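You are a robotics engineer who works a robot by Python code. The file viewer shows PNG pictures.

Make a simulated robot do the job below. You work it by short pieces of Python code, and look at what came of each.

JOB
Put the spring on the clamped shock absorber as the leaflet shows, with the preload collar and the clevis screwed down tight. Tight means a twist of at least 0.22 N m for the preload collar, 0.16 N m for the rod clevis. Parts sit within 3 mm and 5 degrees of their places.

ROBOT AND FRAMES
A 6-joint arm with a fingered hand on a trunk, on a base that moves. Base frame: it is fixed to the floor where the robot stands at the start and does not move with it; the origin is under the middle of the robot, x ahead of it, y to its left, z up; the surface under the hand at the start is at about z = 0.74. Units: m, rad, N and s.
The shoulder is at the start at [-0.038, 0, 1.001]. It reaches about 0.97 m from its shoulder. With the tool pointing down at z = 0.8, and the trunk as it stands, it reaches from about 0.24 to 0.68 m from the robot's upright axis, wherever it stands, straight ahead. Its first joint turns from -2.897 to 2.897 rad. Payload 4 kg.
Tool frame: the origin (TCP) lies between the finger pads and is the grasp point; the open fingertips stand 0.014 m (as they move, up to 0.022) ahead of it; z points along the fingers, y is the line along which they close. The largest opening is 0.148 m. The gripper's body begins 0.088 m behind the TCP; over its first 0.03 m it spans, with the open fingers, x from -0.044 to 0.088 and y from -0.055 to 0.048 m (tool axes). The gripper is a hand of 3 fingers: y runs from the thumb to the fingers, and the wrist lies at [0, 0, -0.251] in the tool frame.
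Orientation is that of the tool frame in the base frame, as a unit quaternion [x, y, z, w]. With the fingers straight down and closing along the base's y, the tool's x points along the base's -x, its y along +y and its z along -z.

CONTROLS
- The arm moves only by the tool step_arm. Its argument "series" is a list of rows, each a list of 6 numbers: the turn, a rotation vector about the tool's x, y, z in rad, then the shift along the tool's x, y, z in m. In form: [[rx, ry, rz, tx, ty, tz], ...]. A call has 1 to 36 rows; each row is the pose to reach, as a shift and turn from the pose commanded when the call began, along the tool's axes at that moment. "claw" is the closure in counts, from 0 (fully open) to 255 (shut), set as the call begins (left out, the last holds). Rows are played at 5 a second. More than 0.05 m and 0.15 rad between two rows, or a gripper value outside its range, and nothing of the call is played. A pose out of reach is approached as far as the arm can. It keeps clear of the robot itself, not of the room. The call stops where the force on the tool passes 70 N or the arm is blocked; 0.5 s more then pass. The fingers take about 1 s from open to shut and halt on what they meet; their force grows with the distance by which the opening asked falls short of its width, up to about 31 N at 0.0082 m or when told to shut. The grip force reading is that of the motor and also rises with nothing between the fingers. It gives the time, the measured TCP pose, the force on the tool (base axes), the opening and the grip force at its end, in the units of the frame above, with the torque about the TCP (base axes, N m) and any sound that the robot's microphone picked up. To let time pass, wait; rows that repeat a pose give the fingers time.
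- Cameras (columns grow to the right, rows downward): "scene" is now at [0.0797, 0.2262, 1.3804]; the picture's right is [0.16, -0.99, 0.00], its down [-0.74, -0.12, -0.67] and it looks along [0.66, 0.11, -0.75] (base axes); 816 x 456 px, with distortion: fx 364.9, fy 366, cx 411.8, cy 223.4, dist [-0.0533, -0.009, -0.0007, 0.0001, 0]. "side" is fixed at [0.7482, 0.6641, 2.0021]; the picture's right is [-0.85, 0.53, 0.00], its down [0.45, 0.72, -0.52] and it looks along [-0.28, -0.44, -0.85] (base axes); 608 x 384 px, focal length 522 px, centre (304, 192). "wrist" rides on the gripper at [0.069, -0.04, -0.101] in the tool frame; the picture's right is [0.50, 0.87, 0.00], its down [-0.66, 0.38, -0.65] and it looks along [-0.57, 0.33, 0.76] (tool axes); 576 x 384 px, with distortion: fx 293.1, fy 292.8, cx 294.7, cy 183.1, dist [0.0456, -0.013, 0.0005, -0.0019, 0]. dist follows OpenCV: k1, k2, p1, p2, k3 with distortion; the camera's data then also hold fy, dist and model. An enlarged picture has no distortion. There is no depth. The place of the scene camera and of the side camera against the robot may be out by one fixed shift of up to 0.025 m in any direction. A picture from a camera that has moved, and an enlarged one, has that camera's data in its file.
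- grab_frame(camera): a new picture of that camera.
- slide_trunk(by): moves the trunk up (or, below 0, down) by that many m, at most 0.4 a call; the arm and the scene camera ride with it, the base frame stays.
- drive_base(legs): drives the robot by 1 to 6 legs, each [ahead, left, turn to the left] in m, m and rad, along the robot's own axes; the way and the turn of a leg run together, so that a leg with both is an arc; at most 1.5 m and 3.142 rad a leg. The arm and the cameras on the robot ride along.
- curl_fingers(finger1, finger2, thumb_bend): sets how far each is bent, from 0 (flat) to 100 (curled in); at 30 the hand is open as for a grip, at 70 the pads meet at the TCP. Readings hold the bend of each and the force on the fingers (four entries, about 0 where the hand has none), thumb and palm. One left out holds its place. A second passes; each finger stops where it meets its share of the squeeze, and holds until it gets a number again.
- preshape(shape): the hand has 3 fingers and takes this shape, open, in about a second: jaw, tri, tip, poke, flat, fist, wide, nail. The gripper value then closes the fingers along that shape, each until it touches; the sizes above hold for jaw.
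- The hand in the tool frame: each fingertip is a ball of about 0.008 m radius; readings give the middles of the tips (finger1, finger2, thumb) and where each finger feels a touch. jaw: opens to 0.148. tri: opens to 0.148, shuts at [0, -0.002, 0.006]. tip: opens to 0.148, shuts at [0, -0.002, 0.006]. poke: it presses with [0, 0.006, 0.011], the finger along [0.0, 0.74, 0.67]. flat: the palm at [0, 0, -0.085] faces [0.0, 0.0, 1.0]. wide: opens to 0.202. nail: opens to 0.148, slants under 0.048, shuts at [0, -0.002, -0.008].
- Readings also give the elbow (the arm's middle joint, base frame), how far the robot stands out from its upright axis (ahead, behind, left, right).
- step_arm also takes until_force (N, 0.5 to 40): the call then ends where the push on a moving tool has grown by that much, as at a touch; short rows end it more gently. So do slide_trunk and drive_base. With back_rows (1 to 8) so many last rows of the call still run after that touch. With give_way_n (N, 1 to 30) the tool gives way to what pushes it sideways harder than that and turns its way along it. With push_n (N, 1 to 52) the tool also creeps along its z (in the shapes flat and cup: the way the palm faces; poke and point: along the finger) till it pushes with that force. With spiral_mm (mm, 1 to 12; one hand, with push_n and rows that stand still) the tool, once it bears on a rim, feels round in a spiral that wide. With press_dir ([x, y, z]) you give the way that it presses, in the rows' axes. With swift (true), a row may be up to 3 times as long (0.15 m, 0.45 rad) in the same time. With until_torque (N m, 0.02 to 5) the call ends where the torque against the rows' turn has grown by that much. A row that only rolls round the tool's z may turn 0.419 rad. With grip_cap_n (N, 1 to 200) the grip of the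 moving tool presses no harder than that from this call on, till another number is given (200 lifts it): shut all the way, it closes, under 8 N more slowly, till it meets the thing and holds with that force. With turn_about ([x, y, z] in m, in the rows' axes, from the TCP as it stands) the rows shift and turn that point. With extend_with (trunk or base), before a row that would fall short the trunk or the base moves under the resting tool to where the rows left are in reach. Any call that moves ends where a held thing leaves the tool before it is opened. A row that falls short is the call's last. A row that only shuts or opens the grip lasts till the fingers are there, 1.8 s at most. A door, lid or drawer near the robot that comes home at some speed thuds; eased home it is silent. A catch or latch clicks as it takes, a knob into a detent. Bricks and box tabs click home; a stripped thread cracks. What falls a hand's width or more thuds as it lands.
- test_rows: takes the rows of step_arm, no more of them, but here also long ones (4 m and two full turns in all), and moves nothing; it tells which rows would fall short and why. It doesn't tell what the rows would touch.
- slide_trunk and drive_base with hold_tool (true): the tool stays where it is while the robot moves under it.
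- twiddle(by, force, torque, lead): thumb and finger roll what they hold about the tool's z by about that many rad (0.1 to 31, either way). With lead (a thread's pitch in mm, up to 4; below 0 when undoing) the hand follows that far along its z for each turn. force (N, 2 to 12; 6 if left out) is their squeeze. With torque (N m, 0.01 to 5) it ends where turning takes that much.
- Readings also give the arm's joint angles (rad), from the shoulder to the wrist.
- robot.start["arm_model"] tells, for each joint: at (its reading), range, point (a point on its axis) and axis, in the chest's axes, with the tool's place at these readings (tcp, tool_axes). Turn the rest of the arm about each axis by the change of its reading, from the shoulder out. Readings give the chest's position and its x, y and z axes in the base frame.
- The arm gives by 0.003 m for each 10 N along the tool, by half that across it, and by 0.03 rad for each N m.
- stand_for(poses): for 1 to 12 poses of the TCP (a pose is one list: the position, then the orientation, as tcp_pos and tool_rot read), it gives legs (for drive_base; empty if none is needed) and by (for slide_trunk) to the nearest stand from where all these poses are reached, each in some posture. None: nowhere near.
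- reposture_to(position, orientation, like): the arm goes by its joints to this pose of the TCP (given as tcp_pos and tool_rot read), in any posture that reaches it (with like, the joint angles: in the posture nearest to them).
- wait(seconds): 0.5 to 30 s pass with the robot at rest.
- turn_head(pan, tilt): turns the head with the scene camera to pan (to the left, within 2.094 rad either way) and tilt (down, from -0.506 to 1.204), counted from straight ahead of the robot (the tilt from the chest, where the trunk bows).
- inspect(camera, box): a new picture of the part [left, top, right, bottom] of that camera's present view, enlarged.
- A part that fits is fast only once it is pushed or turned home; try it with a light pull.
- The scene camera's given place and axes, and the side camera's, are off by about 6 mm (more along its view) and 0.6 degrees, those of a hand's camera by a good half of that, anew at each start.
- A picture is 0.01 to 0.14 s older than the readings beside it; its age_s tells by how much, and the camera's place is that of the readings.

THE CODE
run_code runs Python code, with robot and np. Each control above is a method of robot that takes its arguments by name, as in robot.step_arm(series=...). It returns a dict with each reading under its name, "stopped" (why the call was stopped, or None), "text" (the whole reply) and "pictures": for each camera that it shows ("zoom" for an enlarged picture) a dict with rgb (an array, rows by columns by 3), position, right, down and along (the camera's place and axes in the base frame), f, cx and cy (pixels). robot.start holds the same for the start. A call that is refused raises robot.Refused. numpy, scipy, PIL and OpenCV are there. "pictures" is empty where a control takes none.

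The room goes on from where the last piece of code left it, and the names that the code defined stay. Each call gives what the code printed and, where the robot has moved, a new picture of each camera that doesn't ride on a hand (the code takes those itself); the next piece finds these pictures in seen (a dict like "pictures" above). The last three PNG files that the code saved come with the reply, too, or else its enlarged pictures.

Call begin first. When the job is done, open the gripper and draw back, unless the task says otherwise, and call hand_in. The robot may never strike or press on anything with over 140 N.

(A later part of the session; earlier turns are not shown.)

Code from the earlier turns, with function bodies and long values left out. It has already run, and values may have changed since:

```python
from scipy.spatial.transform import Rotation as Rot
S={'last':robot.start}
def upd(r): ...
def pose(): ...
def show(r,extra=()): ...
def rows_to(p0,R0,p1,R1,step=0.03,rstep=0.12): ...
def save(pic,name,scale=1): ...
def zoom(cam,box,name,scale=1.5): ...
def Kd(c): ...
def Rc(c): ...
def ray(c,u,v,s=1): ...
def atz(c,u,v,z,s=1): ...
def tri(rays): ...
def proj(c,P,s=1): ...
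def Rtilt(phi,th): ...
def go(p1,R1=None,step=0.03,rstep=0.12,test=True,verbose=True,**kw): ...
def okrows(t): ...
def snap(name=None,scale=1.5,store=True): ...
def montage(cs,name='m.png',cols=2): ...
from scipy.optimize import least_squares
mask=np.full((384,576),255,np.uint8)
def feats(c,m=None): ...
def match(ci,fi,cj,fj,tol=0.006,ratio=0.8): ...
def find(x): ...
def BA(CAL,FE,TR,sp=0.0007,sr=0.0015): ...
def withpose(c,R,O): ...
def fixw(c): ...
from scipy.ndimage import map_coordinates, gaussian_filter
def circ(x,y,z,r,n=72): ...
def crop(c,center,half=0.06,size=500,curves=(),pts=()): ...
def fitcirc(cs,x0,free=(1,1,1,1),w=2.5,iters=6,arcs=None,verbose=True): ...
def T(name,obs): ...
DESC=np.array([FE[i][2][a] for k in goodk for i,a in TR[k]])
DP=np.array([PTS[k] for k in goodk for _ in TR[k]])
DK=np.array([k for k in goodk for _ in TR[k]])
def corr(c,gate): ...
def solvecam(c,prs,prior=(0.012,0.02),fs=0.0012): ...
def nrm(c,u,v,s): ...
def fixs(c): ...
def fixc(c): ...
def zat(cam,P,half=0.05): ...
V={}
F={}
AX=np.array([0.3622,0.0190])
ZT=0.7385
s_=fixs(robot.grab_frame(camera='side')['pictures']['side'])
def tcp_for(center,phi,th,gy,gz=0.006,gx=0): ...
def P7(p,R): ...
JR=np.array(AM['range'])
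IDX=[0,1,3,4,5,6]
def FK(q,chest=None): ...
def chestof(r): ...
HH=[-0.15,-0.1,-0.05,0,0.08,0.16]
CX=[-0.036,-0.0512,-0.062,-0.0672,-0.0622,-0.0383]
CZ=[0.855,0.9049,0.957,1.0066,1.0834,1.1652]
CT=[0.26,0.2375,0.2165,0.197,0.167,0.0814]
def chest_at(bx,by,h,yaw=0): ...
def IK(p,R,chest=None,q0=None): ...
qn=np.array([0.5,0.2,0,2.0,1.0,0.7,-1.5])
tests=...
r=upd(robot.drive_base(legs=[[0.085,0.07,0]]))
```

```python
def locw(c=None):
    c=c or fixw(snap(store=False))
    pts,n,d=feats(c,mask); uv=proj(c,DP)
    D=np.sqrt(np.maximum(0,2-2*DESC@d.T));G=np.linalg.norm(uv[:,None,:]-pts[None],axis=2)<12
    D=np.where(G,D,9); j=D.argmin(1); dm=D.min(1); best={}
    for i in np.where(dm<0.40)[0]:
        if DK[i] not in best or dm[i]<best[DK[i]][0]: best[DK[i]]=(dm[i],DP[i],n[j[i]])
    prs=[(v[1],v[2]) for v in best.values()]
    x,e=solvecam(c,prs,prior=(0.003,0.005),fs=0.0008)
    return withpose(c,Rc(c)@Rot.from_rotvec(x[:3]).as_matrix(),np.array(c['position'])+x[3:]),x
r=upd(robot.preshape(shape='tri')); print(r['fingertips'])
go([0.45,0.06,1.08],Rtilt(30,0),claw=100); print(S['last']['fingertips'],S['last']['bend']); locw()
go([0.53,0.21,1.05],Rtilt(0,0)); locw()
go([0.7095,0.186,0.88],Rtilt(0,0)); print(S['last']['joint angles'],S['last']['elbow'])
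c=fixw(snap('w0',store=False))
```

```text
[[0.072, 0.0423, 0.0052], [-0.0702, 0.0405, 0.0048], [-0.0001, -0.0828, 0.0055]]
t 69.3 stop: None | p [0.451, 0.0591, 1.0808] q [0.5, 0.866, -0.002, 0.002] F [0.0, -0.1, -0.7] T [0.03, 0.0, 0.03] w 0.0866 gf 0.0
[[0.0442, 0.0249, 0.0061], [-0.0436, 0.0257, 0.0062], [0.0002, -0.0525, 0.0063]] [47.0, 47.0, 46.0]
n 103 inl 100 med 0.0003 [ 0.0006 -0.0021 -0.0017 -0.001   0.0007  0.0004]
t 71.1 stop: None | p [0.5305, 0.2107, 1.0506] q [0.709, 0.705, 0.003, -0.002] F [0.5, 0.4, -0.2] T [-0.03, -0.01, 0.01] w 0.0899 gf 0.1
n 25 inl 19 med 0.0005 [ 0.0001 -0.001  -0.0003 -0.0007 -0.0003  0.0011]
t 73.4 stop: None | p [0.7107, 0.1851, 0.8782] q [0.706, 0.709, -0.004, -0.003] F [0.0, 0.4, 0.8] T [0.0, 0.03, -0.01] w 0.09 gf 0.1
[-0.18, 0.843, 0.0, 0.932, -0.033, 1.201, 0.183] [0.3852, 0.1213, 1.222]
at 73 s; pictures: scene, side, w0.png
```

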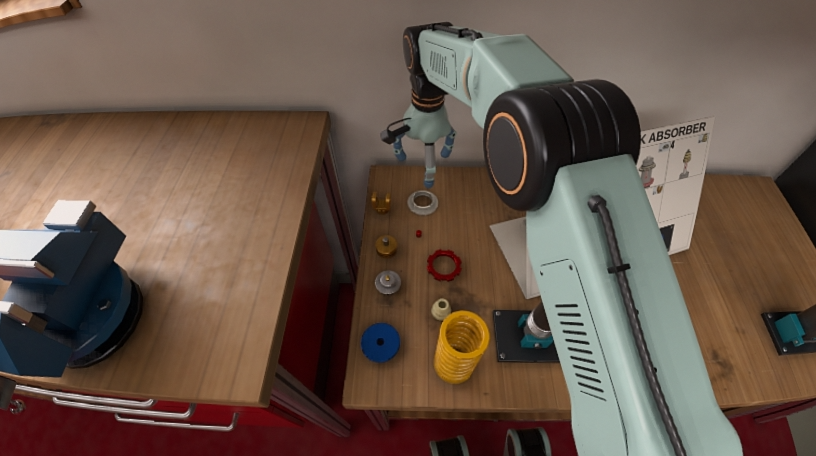

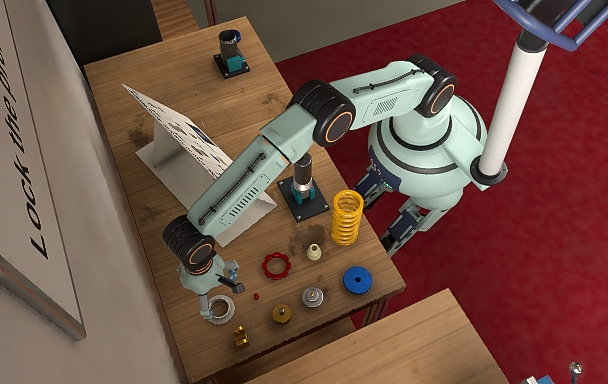

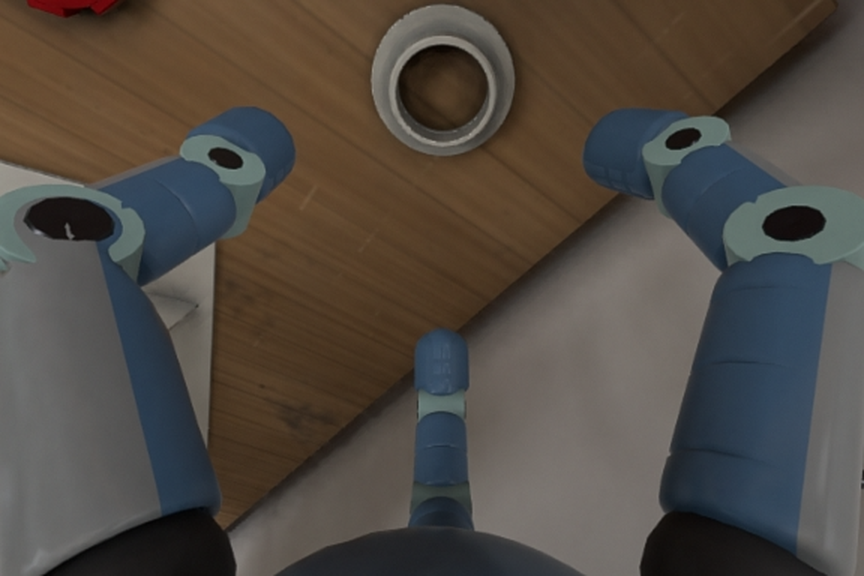

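```python
def rel(dp=(0,0,0),n=None,step=0.02,verbose=True,**kw):
    p0,R0=pose(); dp=np.array(dp,float)
    n=n or max(1,int(np.ceil(np.linalg.norm(dp)/step)))
    d=R0.inv().apply(dp)
    r=upd(robot.step_arm(series=[[0,0,0]+list(map(float,d*i/n)) for i in range(1,n+1)],**kw))
    if verbose: show(r)
    return r
def hold(n=3,verbose=True,**kw):
    r=upd(robot.step_arm(series=[[0]*6]*n,**kw))
    if verbose: show(r,['bend','fingertips','finger forces'])
    return r
go([0.7095,0.186,0.775],Rtilt(0,0),step=0.02)
c=fixw(snap(store=False))
x=fitcirc([c],F['seat_top'],free=(1,1,0,0),w=3); x2=fitcirc([c],F['seat_fl'],free=(1,1,0,0),w=3)
r=rel([0,0,-0.028],step=0.002,until_force=2.5); print(r['text'])
c=snap('w0',store=False)
```

```text
t 74.9 stop: None | p [0.707, 0.1878, 0.7759] q [0.709, 0.706, 0.002, 0.005] F [0.0, 0.2, -0.8] T [-0.02, 0.01, 0.01] w 0.09 gf 0.1
fit [0.7111 0.188  0.7528 0.0234] n 21 med mm 0.403
fit [0.7089 0.1843 0.7408 0.0369] n 15 med mm 0.512
t 77.6 stop: stopped in row 11: the force on the tool changed by as much as was asked; the commanded pose now lies on the row's line, as far along as the tool got | p [0.7085, 0.1879, 0.7587] q [0.709, 0.706, 0.001, 0.004] F [0.9, 0.9, 0.3] T [0.0, 0.02, 0.0] w 0.0895 gf 0.0
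time_s: 77.6
tcp_pos: [0.7085, 0.1879, 0.7587]
tool_rot: [0.709, 0.706, 0.001, 0.004]
ft_force: [0.9, 0.9, 0.3]
ft_torque: [0.0, 0.02, 0.0]
grip_width: 0.0895
grasp_force: 0.0
shape: tri
bend: [46.0, 46.0, 46.0]
finger forces: [0.0, 0.0, 0.1, 0.0, 0.7, 0.0]
fingertips: [[0.0452, 0.0264, 0.0062], [-0.0459, 0.0275, 0.0055], [0.0002, -0.0525, 0.0063]]
touch: [-, -, [-0.0033, -0.0566, 0.0133]]
joint angles: [-0.178, 0.995, 0.0, 0.988, -0.044, 0.979, 0.204]
elbow: [0.4037, 0.1303, 1.1688]
joints allow a turn about the tool's z of: [2.793, -3.142]
trunk travel left (down, up): [-0.209, 0.108]
robot x, y, heading: [0.0876, 0.0706, 0.002]
stands out: [0.672, 0.307, 0.341, 0.26]
chest position: [0.0187, 0.0695, 1.062]
chest axes: [[0.9845, 0.0014, -0.1755], [-0.0014, 1.0, 0.0], [0.1755, 0.0002, 0.9845]]
head pan, tilt: [-0.099, 0.951]
stopped in row 11: the force on the tool changed by as much as was asked; the commanded pose now lies on the row's line, as far along as the tool got
at 78 s; pictures: scene, side, w0.png
```

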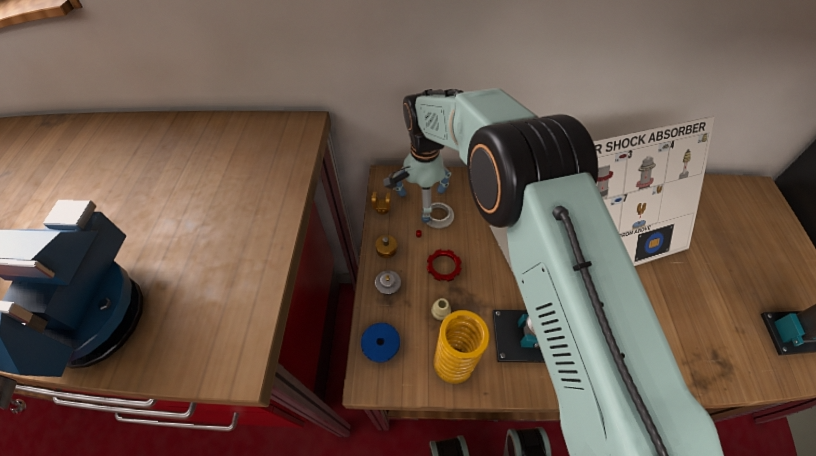

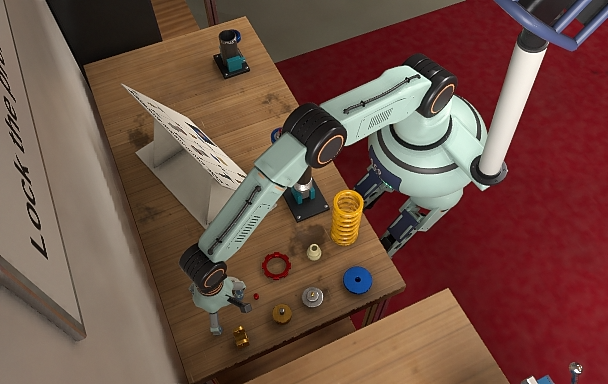

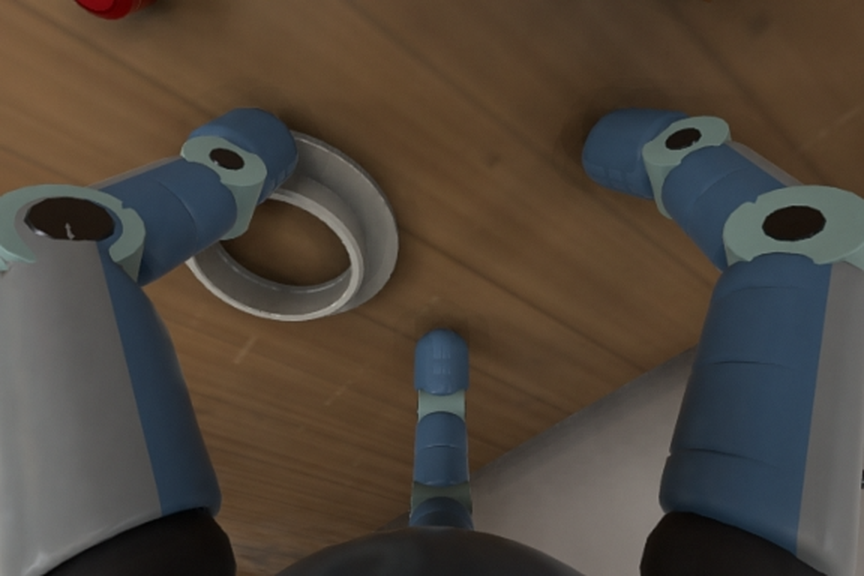

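```python
a=zat('scene',[0.69,0.17,0.76],0.09); b=zat('side',[0.69,0.17,0.76],0.09); save(a,'a.png',1.3); save(b,'b.png',1.6)
cw=fixw(c); print(atz(cw,276,255,0.7528,1.5), atz(a,408,226,0.75))
print(S['test']['text'])
```

```text
[0.6678 0.1578 0.7528] [0.6981 0.1685 0.75  ]
every row is in reach
fingertips at the last pose, as now bent (base frame): [[0.734, 0.234, 0.77], [0.735, 0.142, 0.77], [0.655, 0.188, 0.77]]
at 78 s; pictures: a.png, b.png
```

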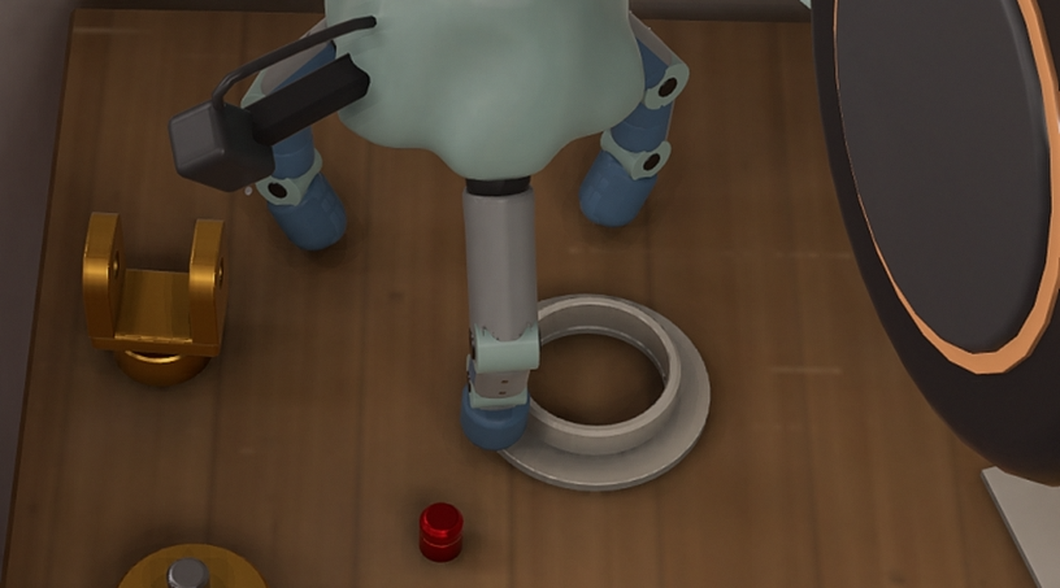

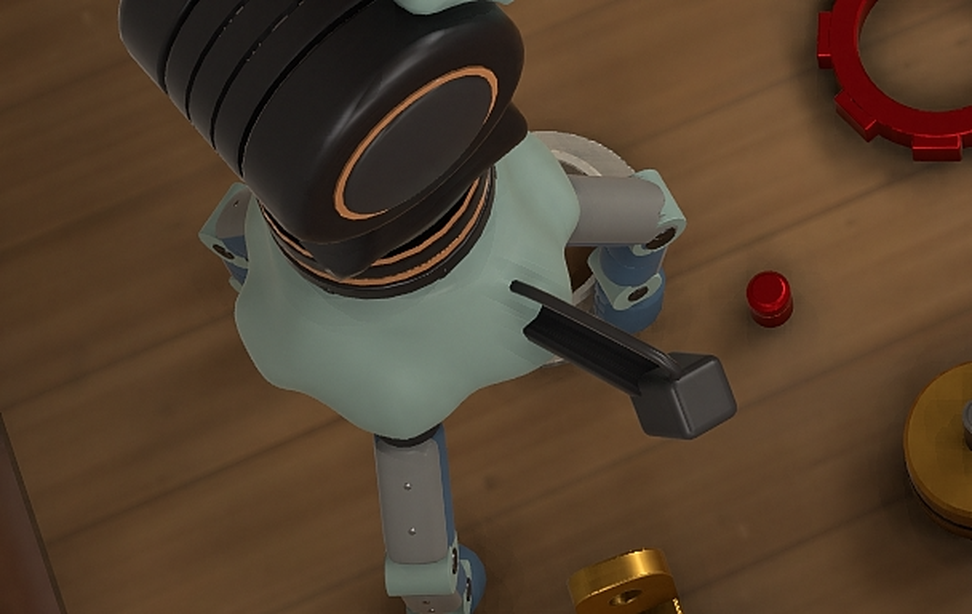

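```python
rel([0,0,0.045],step=0.01)
go([0.672,0.162,0.805],Rtilt(0,0),step=0.015)
c=fixw(snap(store=False))
x=fitcirc([c],[0.6678,0.1578,0.7528,0.0234],free=(1,1,0,0),w=6); x2=fitcirc([c],[x[0],x[1],0.7408,0.0369],free=(1,1,0,0),w=3)
a=zat('scene',x[:3],0.06); x3=fitcirc([a],x,free=(1,1,0,0),w=10)
montage([crop(k,x[:3],0.07,600,[circ(*x,n=30),circ(*x2,n=30)]) for k in (c,a)])
```

```text
t 79.0 stop: None | p [0.709, 0.1874, 0.8044] q [0.709, 0.706, 0.002, 0.005] F [-0.9, 0.0, 0.1] T [-0.03, -0.01, 0.01] w 0.0894 gf 0.0
t 80.0 stop: None | p [0.6711, 0.1612, 0.8059] q [0.706, 0.709, 0.003, -0.002] F [0.2, 0.4, 0.3] T [0.04, -0.01, 0.0] w 0.0894 gf 0.1
fit [0.6667 0.1543 0.7528 0.0234] n 89 med mm 0.059
fit [0.6667 0.1543 0.7408 0.0369] n 88 med mm 0.126
fit [0.6666 0.1535 0.7528 0.0234] n 76 med mm 0.078
at 80 s; pictures: scene, side, m.png
```

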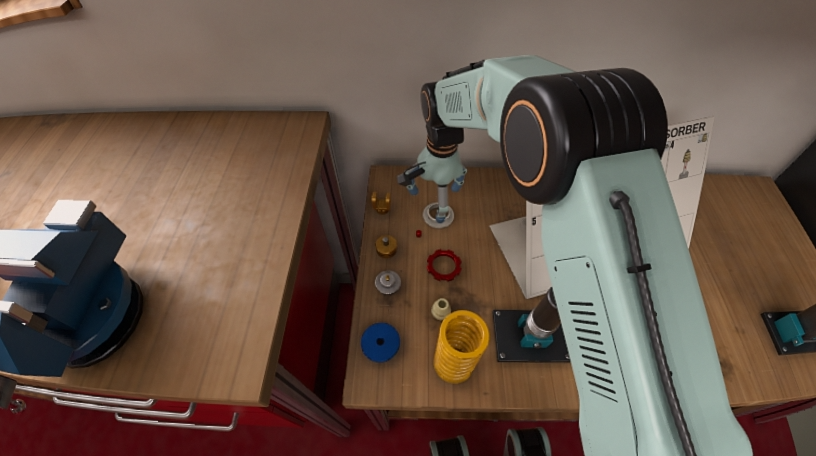

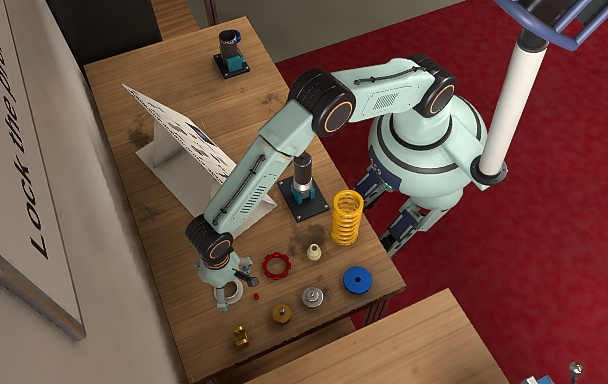

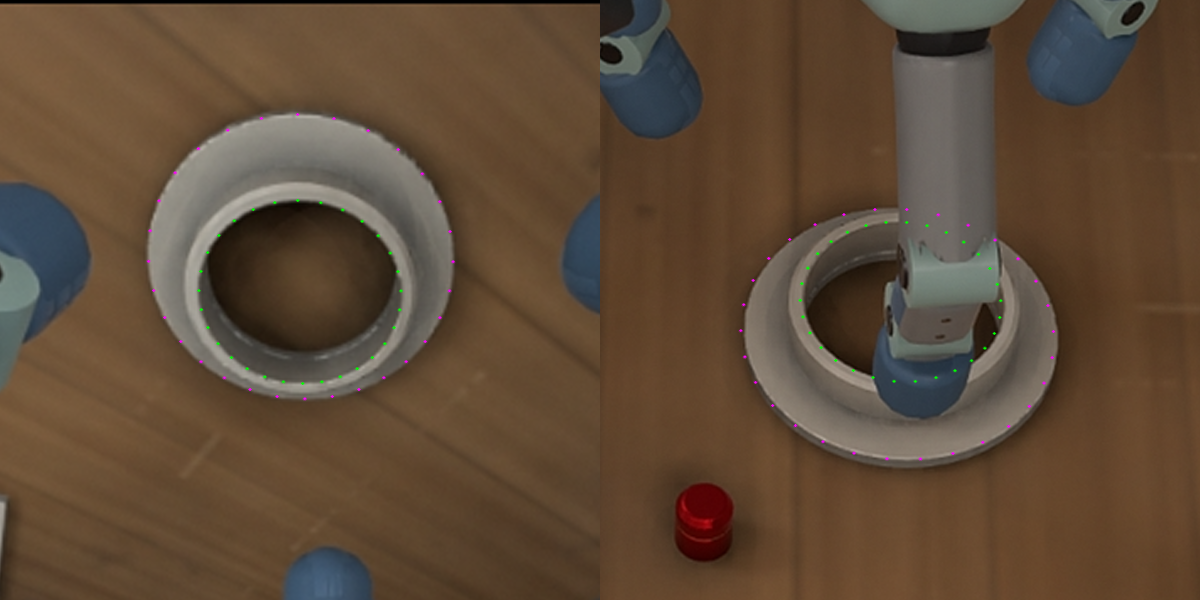

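```python
go([0.6667,0.154,0.778],Rtilt(0,0),step=0.008)
c=fixw(snap(store=False))
x=fitcirc([c],[0.6667,0.154,0.7528,0.0234],free=(1,1,0,0),w=5)
p,R=pose()
if np.linalg.norm(x[:2]-p[:2])<0.003:
    r=rel([x[0]-p[0],x[1]-p[1],-0.012],step=0.004)
    r=rel([0,0,-0.018],step=0.0015,until_force=2.5); print(r['fingertips'],r.get('touch'),r['finger forces'])
c=snap('w0',store=False)
```

```text
t 81.2 stop: None | p [0.6668, 0.1547, 0.7768] q [0.708, 0.706, -0.003, 0.0] F [0.2, -0.3, 0.4] T [-0.01, 0.0, -0.01] w 0.0894 gf 0.0
fit [0.6682 0.1538 0.7528 0.0234] n 88 med mm 0.051
t 82.4 stop: None | p [0.6698, 0.1524, 0.7649] q [0.708, 0.706, -0.002, 0.001] F [0.2, -0.1, -0.2] T [0.0, 0.0, -0.02] w 0.0894 gf 0.1
t 84.5 stop: stopped in row 8: the force on the tool changed by as much as was asked; the commanded pose now lies on the row's line, as far along as the tool got | p [0.6684, 0.1546, 0.7551] q [0.708, 0.706, -0.002, 0.0] F [-0.1, 0.1, 1.5] T [0.08, -0.04, 0.03] w 0.0898 gf 0.1
[[0.0452, 0.0264, 0.0062], [-0.0459, 0.0275, 0.0055], [0.0002, -0.0525, 0.0063]] [[0.047, 0.0285, 0.015], None, None] [1.4, 0.0, 0.0, 0.0, 0.1, 0.1]
at 84 s; pictures: scene, side, w0.png
```

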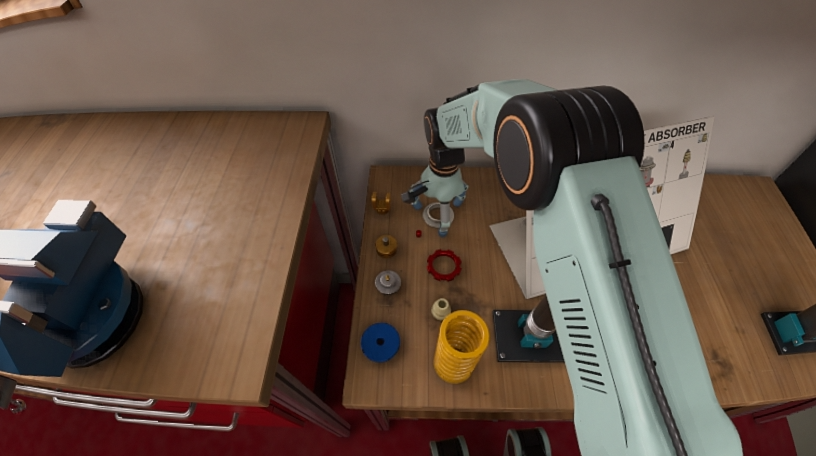

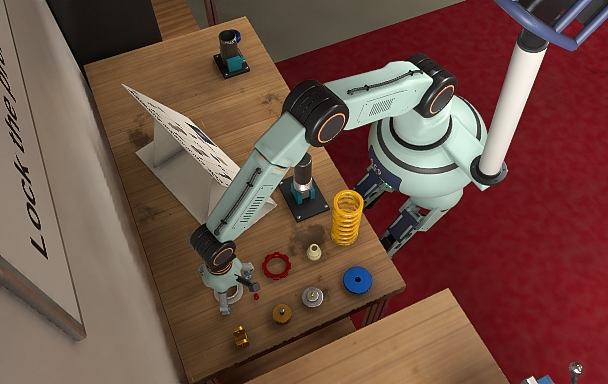

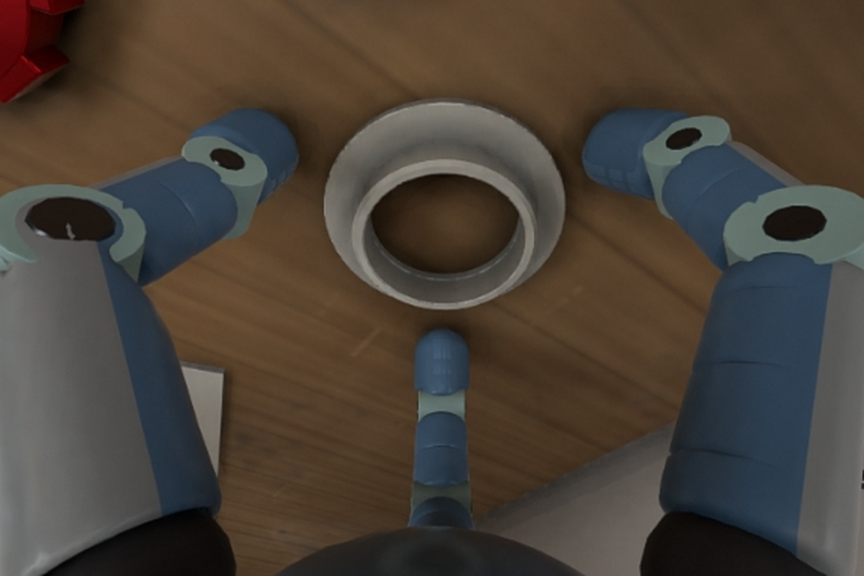

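```python
rel([-0.0005,-0.0005,0.0035])
r=hold(6,claw=255,grip_cap_n=12); print(r.get('touch'))
r=rel([0,0,0.03],step=0.006); print(r['fingertips'],r.get('touch'),r['finger forces'])
c=snap('w0',store=False)
```

```text
t 85.1 stop: None | p [0.6668, 0.1529, 0.7575] q [0.708, 0.706, -0.002, 0.001] F [0.4, 0.3, -0.2] T [0.05, -0.01, 0.01] w 0.0907 gf 0.0
t 87.8 stop: None | p [0.6667, 0.1529, 0.7577] q [0.708, 0.706, -0.002, 0.001] F [-0.1, 0.6, 0.4] T [-0.01, -0.02, -0.02] w 0.0522 gf 12.3
   bend [54.0, 54.0, 57.0]
   fingertips [[0.0319, 0.0189, 0.0059], [-0.0326, 0.019, 0.0053], [-0.0008, -0.0328, 0.0054]]
   finger forces [10.3, 10.6, 0.1, 0.0, 11.1, 0.0]
[[0.0307, 0.0208, 0.015], [-0.0324, 0.0181, 0.015], [0.0013, -0.0348, 0.0164]]
t 89.2 stop: None | p [0.6674, 0.1543, 0.7879] q [0.708, 0.706, -0.003, 0.0] F [-0.7, 0.2, 0.5] T [0.0, 0.02, -0.01] w 0.0522 gf 12.5
[[0.0319, 0.0189, 0.0059], [-0.0326, 0.019, 0.0053], [-0.0008, -0.0328, 0.0054]] [[0.0315, 0.0203, 0.0151], [-0.033, 0.0179, 0.0153], [0.001, -0.0351, 0.0155]] [10.2, 10.5, 0.0, 0.1, 11.0, 0.1]
at 89 s; pictures: scene, side, w0.png
```

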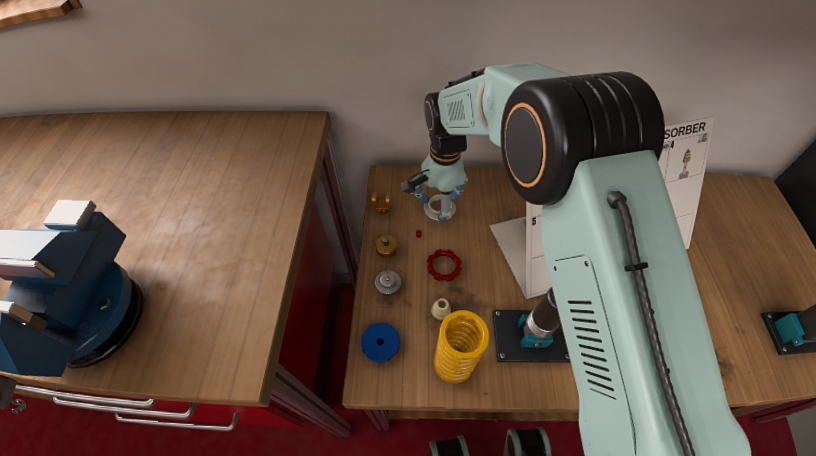

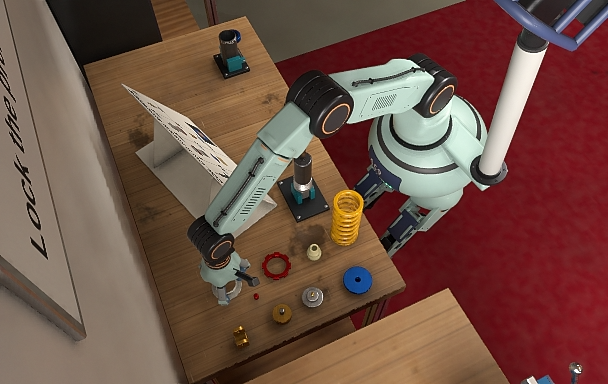

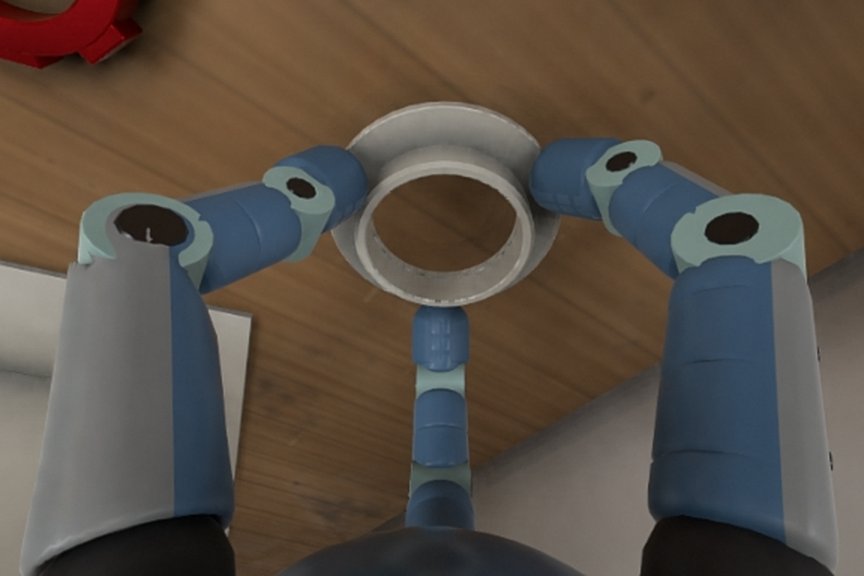

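```python
go([0.63,0.19,0.90],Rtilt(0,0),step=0.02)
go([0.52,0.19,1.09],Rtilt(0,0),step=0.025)
x,y,hd=S['last']['robot x, y, heading']
r=upd(robot.drive_base(legs=[[-0.12-x,0.20-y,0]])); show(r,['robot x, y, heading','finger forces','fingertips'])
```

```text
t 91.0 stop: None | p [0.6279, 0.1881, 0.9013] q [0.705, 0.71, 0.003, -0.002] F [0.0, 0.4, -0.1] T [0.01, -0.02, 0.01] w 0.0522 gf 11.7
t 93.2 stop: None | p [0.5228, 0.1944, 1.0888] q [0.707, 0.707, -0.001, -0.001] F [-0.4, -0.2, -0.1] T [-0.01, 0.01, -0.01] w 0.0522 gf 12.3
t 95.2 stop: None | p [0.3149, 0.322, 1.0886] q [0.707, 0.707, -0.002, 0.001] F [0.0, -0.1, 0.7] T [-0.01, 0.0, 0.01] w 0.0522 gf 12.1
   robot x, y, heading [-0.1191, 0.1933, 0.004]
   finger forces [10.1, 10.3, 0.0, 0.0, 10.8, 0.1]
   fingertips [[0.0319, 0.0189, 0.0059], [-0.0326, 0.019, 0.0053], [-0.0008, -0.0328, 0.0054]]
at 95 s; pictures: scene, side
```

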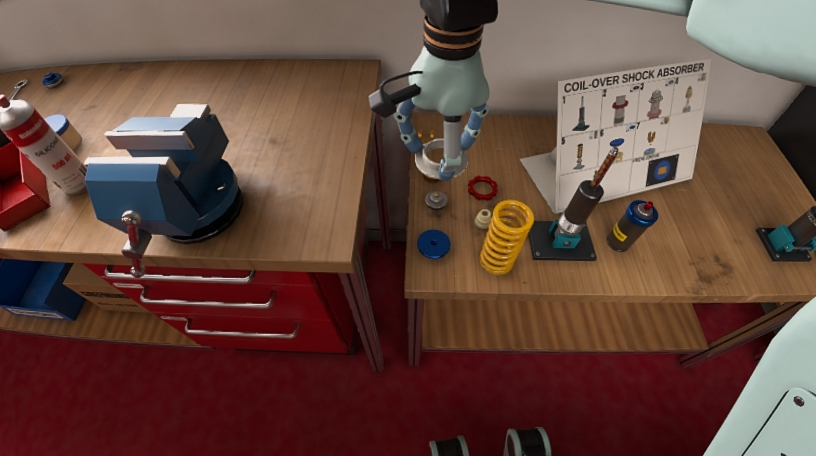

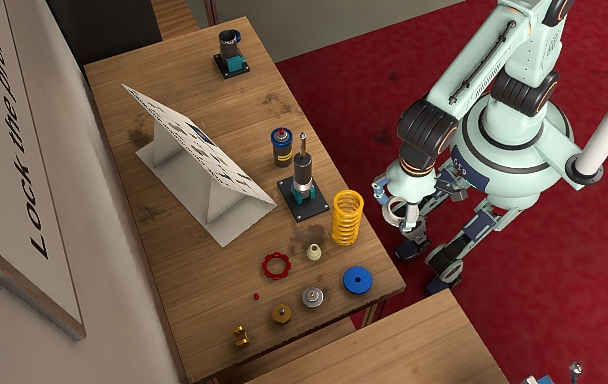

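```python
upd(robot.turn_head(pan=-0.55,tilt=0.85))
go([0.25,-0.05,1.09],Rtilt(-7,0),step=0.03)
r=upd(robot.slide_trunk(by=-0.09,hold_tool=True)); show(r,['trunk travel left (down, up)'])
go([0.235,-0.33,0.95],Rtilt(-7,0),step=0.03)
go([0.232,-0.355,0.80],Rtilt(-7,0),step=0.02); print(S['last']['joint angles'])
c=fixw(snap('w0',store=False))
```

```text
t 99.7 stop: None | p [0.2499, -0.0496, 1.0925] q [0.747, 0.665, -0.001, 0.003] F [-0.5, -0.3, -0.5] T [0.01, -0.02, -0.02] w 0.0522 gf 12.1
t 101.7 stop: None | p [0.2499, -0.0504, 1.0929] q [0.747, 0.665, -0.001, 0.003] F [-0.1, 0.1, -0.7] T [0.0, -0.02, 0.05] w 0.0522 gf 11.9
   trunk travel left (down, up) [-0.119, 0.198]
t 104.3 stop: None | p [0.233, -0.329, 0.9506] q [0.75, 0.661, -0.002, -0.002] F [-0.4, 0.7, 0.2] T [-0.01, -0.01, 0.0] w 0.0522 gf 11.9
t 106.4 stop: None | p [0.2324, -0.3553, 0.7955] q [0.749, 0.662, 0.003, 0.001] F [0.7, 0.6, -0.5] T [0.0, -0.02, -0.02] w 0.0522 gf 11.9
[0.995, 0.902, 0.0, 0.922, 0.194, 1.21, -0.923]
at 106 s; pictures: scene, side, w0.png
```

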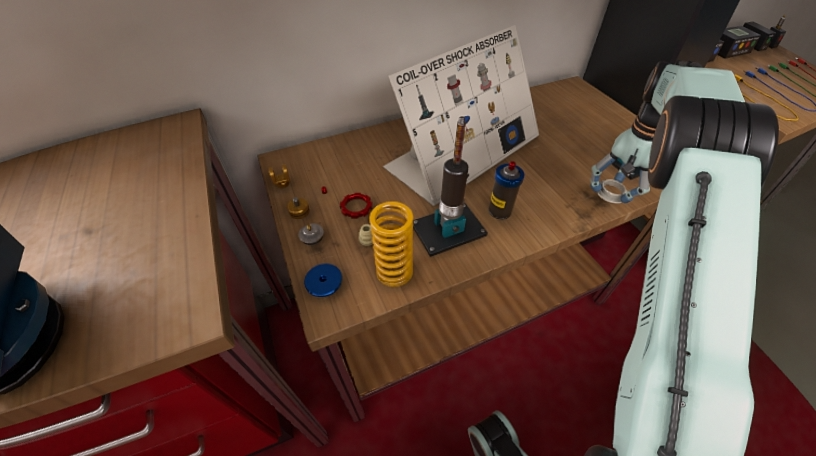

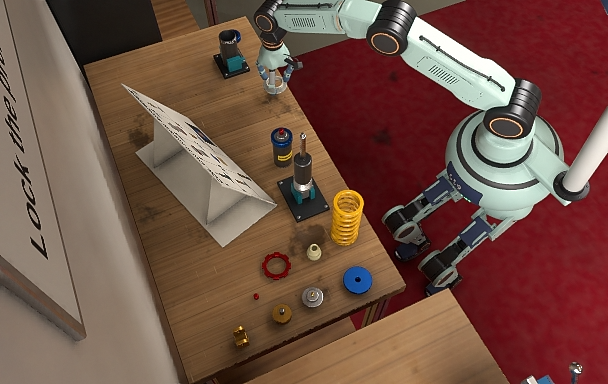

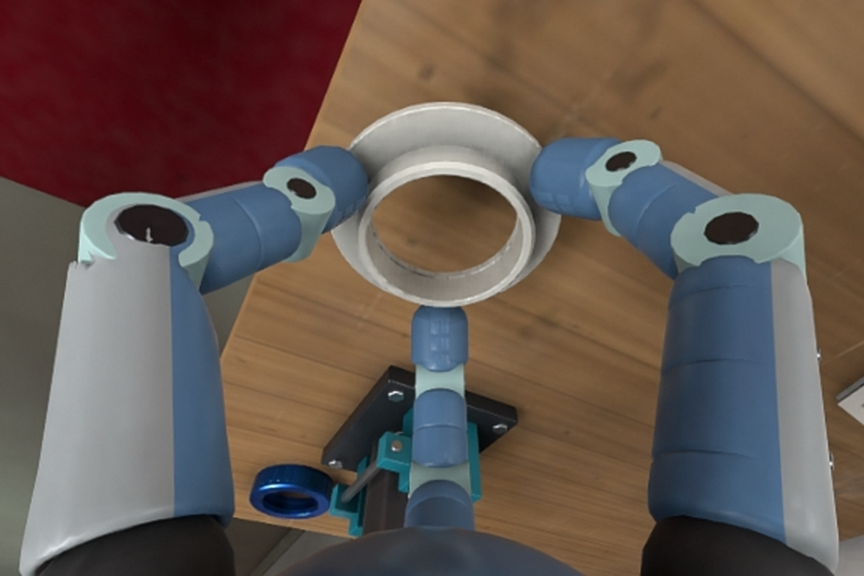

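```python
for q in [(359,2),(312,135),(245,298),(220,362)]: print(atz(c,*q,ZT,1.5))
print('clamp2',atz(c,390,367,0.75,1.5),'ring',atz(c,292,487,0.75,1.5))
go([0.232,-0.355,0.768],Rtilt(-7,0),step=0.008)
r=rel([0,0,-0.018],step=0.0015,until_force=2.5)
if r['stopped']:
    r=hold(5,claw=105)
    rel([0,0,0.05],step=0.012)
    c=fixw(snap('w0',store=False))
    SEAT=fitcirc([c],[0.233,-0.355,0.7528,0.0234],free=(1,1,0,0),w=6)
```

```text
[ 0.1891 -0.3179  0.7385]
[ 0.1842 -0.3655  0.7385]
[ 0.1714 -0.4614  0.7385]
[ 0.1647 -0.5182  0.7385]
clamp2 [ 0.2508 -0.4728  0.75  ] ring [ 0.2291 -0.6348  0.75  ]
t 107.6 stop: None | p [0.2316, -0.3541, 0.7705] q [0.75, 0.662, -0.002, -0.002] F [0.7, 0.2, 0.0] T [0.02, 0.02, -0.01] w 0.0522 gf 11.9
t 110.1 stop: stopped in row 10: the force on the tool changed by as much as was asked; the commanded pose now lies on the row's line, as far along as the tool got | p [0.2326, -0.3546, 0.7593] q [0.75, 0.662, -0.003, -0.001] F [0.5, 0.1, 0.6] T [0.02, -0.05, -0.01] w 0.0522 gf 12.5
t 111.8 stop: None | p [0.2326, -0.3546, 0.7592] q [0.75, 0.661, -0.003, -0.001] F [-0.7, 0.1, -0.4] T [0.01, 0.0, 0.0] w 0.0872 gf 0.0
   bend [46.0, 47.0, 47.0]
   fingertips [[0.0453, 0.026, 0.006], [-0.0456, 0.0262, 0.0052], [-0.0004, -0.0518, 0.0061]]
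   finger forces [0.0, 0.1, 0.1, 0.0, 0.0, 0.0]
t 113.2 stop: None | p [0.2314, -0.3538, 0.808] q [0.75, 0.661, -0.003, -0.001] F [-0.2, 0.2, 0.4] T [0.0, -0.03, -0.02] w 0.0872 gf 0.1
fit [ 0.231  -0.3545  0.7528  0.0234] n 90 med mm 0.176
at 113 s; pictures: scene, side, w0.png
```

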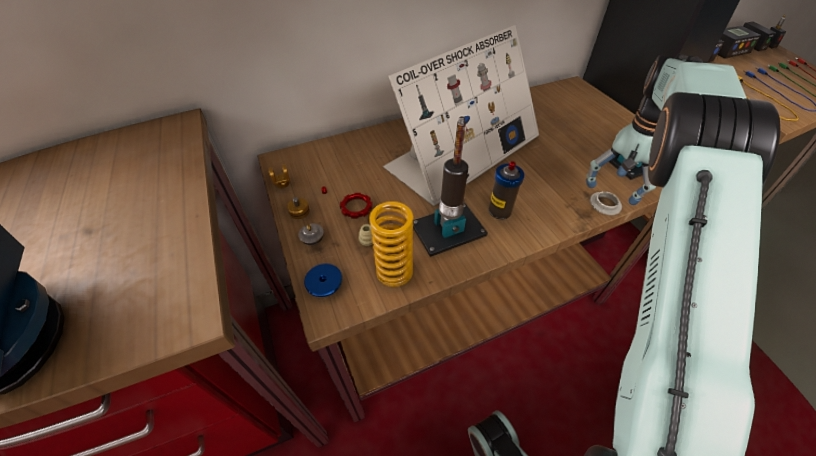

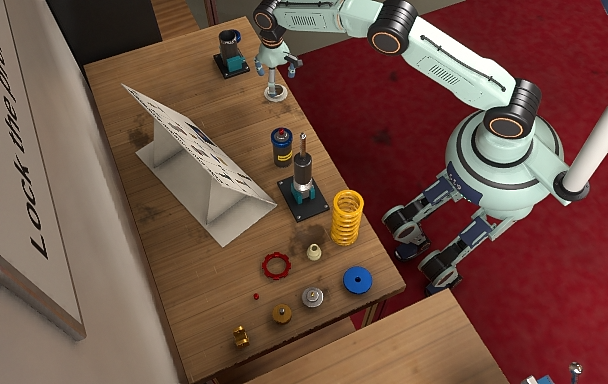

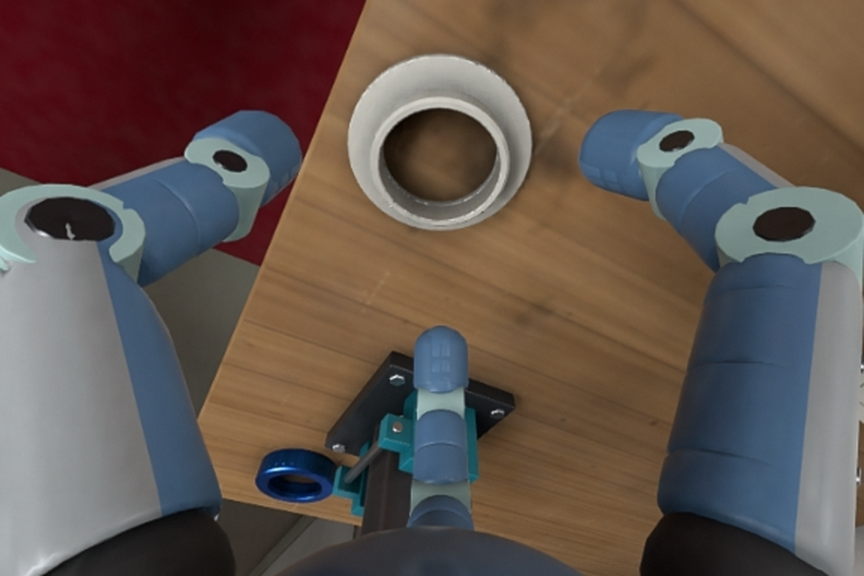

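```python
def lugangle(cs,x,y,z,r=0.0358):
    a=np.radians(np.arange(0,360,1.0)); tot=0; W=0
    for c in cs:
        im=np.asarray(c['rgb']).astype(float); uv=proj(c,np.c_[x+r*np.cos(a),y+r*np.sin(a),np.full(len(a),z)])
        v=np.stack([map_coordinates(im[:,:,k],[uv[:,1],uv[:,0]],order=1) for k in range(3)],-1)
        red=((v[:,0]>3*v[:,1])&(v[:,0]>25)).astype(float)
        d=np.array(c['position'])[:2]-[x,y]; d/=np.linalg.norm(d)
        far=(np.cos(a)*d[0]+np.sin(a)*d[1])<-0.38
        tot+=((red-red[far].mean())*far*np.exp(8j*a)).sum()
    return np.degrees(np.angle(tot))/8%45, abs(tot)
print('lug',lugangle(V['collar'],0.532,0.1617,0.7487),[lugangle([k],0.532,0.1617,0.7487) for k in V['collar']])
print('silver',atz(s_,313,296,0.755),'gold',atz(s_,282,313,0.755))
go([0.235,-0.30,1.0],Rtilt(-7,0),step=0.03)
go([0.25,-0.08,1.09],Rtilt(10,0),step=0.035)
go([0.40,0.16,1.08],Rtilt(35.5,0),step=0.035)
go([0.525,0.162,0.95],Rtilt(35.5,0),step=0.03,claw=85)
go([0.532,0.1617,0.82],Rtilt(35.5,0),step=0.02); print(S['last']['joint angles'],S['last']['fingertips'])
c=fixw(snap('w0',store=False))
COL=fitcirc([c],F['col_in'],free=(1,1,0,0),w=5); print(lugangle([c],*COL[:2],0.7487))
```

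```text
lug (np.float64(12.175496133619161), np.float64(84.32649166681894)) [(np.float64(12.012410727470375), np.float64(41.66916134984103)), (np.float64(12.334723284829316), np.float64(42.678680057416926))]
silver [0.4983 0.2845 0.755 ] gold [0.5856 0.2808 0.755 ]
t 115.0 stop: None | p [0.2346, -0.3006, 1.0007] q [0.747, 0.665, 0.0, 0.001] F [-0.4, -0.4, -0.5] T [-0.01, -0.01, -0.04] w 0.0872 gf 0.0
t 116.9 stop: None | p [0.2514, -0.0815, 1.0917] q [0.644, 0.765, 0.002, 0.0] F [0.8, -0.2, -0.4] T [0.03, 0.01, 0.04] w 0.0872 gf 0.0
t 119.0 stop: None | p [0.4008, 0.1625, 1.0775] q [0.459, 0.888, -0.001, 0.0] F [0.5, -1.0, -0.4] T [-0.04, 0.0, 0.01] w 0.0872 gf 0.1
t 120.8 stop: None | p [0.5237, 0.16, 0.9507] q [0.456, 0.89, 0.0, -0.001] F [-0.4, -0.1, -0.3] T [-0.01, 0.0, 0.0] w 0.0973 gf 0.0
t 122.7 stop: None | p [0.5326, 0.1612, 0.8212] q [0.456, 0.89, 0.0, -0.001] F [0.5, 0.8, -0.2] T [0.01, -0.02, -0.04] w 0.0973 gf 0.1
[0.059, 0.852, 0.0, 0.766, 0.012, 1.318, -0.681] [[0.0491, 0.0292, 0.0064], [-0.0495, 0.0282, 0.0058], [0.0002, -0.0573, 0.0059]]
fit [0.5306 0.1627 0.7483 0.0254] n 88 med mm 0.131
(np.float64(12.668270244455163), np.float64(42.54030853937042))
at 123 s; pictures: scene, side, w0.png
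```

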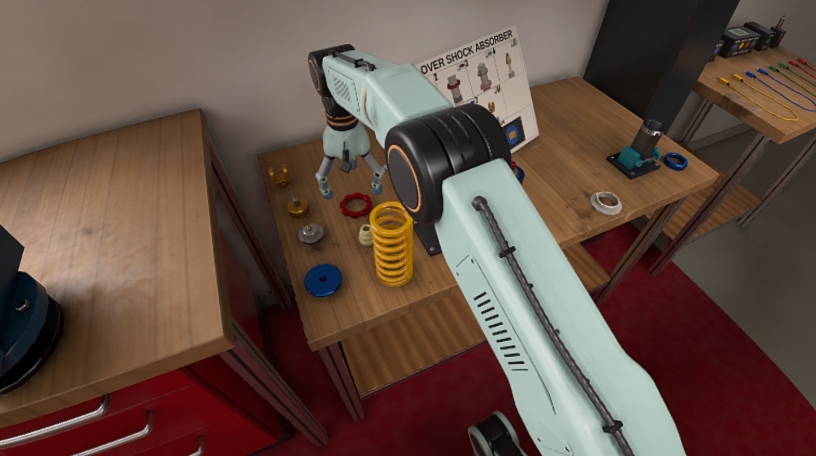

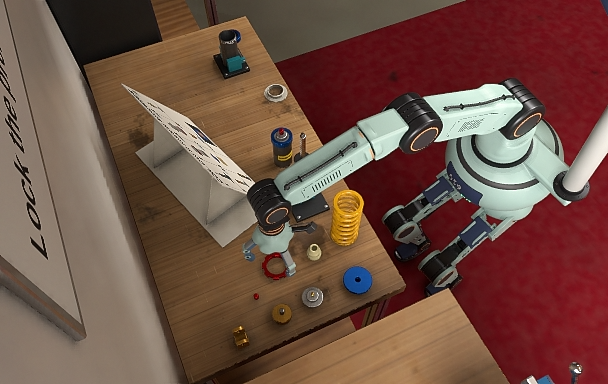

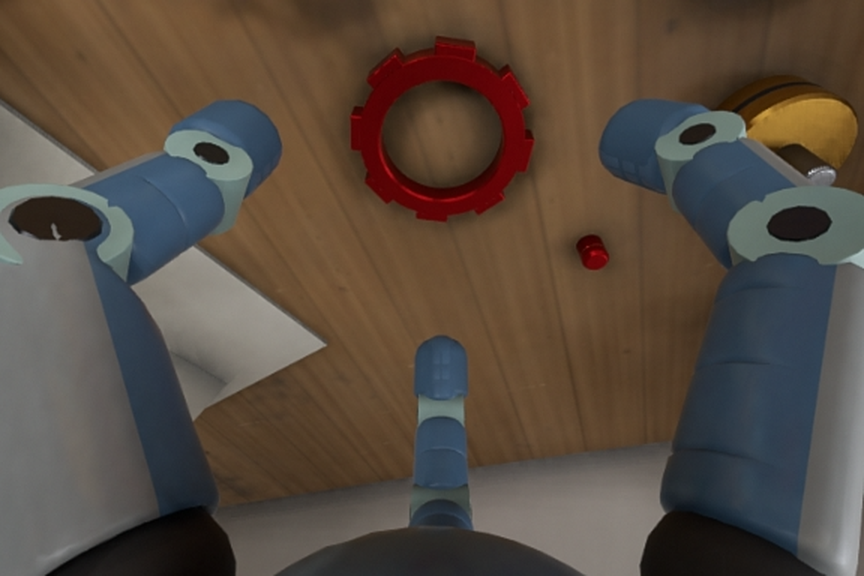

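```python
go([0.5315,0.162,0.775],Rtilt(35,0),step=0.012)
c=fixw(snap(store=False)); x=fitcirc([c],COL,free=(1,1,0,0),w=5)
p,R=pose()
assert np.linalg.norm(x[:2]-p[:2])<0.004
r=rel([(x[0]-p[0])*0.7,(x[1]-p[1])*0.7,-0.011],step=0.004)
r=rel([0,0,-0.016],step=0.0015,until_force=2.5); print(r.get('touch'),r['finger forces'])
assert r['stopped']
r=hold(6,claw=255,grip_cap_n=10); print(r.get('touch'))
r=rel([0,0,0.03],step=0.006); print(r['fingertips'],r.get('touch'),r['finger forces'])
c=snap('w0',store=False)
```

```text
t 123.9 stop: None | p [0.5321, 0.1646, 0.7733] q [0.464, 0.886, -0.001, 0.003] F [0.2, 0.1, -0.4] T [-0.03, -0.02, 0.04] w 0.0973 gf 0.0
fit [0.5306 0.1625 0.7483 0.0254] n 90 med mm 0.098
t 124.7 stop: None | p [0.53, 0.1617, 0.7636] q [0.464, 0.886, 0.0, 0.003] F [-0.1, -0.7, 0.0] T [0.01, 0.05, -0.03] w 0.0973 gf 0.1
t 126.7 stop: stopped in row 7: the force on the tool changed by as much as was asked; the commanded pose now lies on the row's line, as far along as the tool got | p [0.5298, 0.1623, 0.7556] q [0.464, 0.886, 0.0, 0.003] F [0.1, -0.7, 0.5] T [0.0, -0.02, 0.0] w 0.098 gf 0.1
None [0.1, 0.0, 0.0, 0.1, 0.0, 0.1]
t 129.2 stop: None | p [0.5298, 0.1623, 0.7556] q [0.464, 0.886, -0.002, 0.003] F [-0.1, 0.4, 0.2] T [-0.03, 0.0, -0.02] w 0.0667 gf 10.3
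   bend [51.0, 51.0, 53.0]
   fingertips [[0.0375, 0.0203, 0.0061], [-0.0375, 0.0216, 0.006], [0.0003, -0.0386, 0.0059]]
   finger forces [8.3, 8.5, 0.0, 0.0, 8.1, 0.0]
[[0.0323, 0.0194, 0.0066], [-0.033, 0.0197, 0.0064], [0.0002, -0.0334, 0.0056]]
t 130.5 stop: None | p [0.5304, 0.162, 0.786] q [0.464, 0.886, -0.001, 0.003] F [0.1, 0.2, -1.3] T [0.02, -0.01, -0.03] w 0.0665 gf 9.7
[[0.0375, 0.0203, 0.0061], [-0.0375, 0.0216, 0.006], [0.0003, -0.0386, 0.0059]] [[0.0331, 0.0185, 0.0059], [-0.0331, 0.0203, 0.0064], [-0.0002, -0.0334, 0.0061]] [9.0, 8.8, 0.0, 0.0, 7.9, 0.0]
at 131 s; pictures: scene, side, w0.png
```

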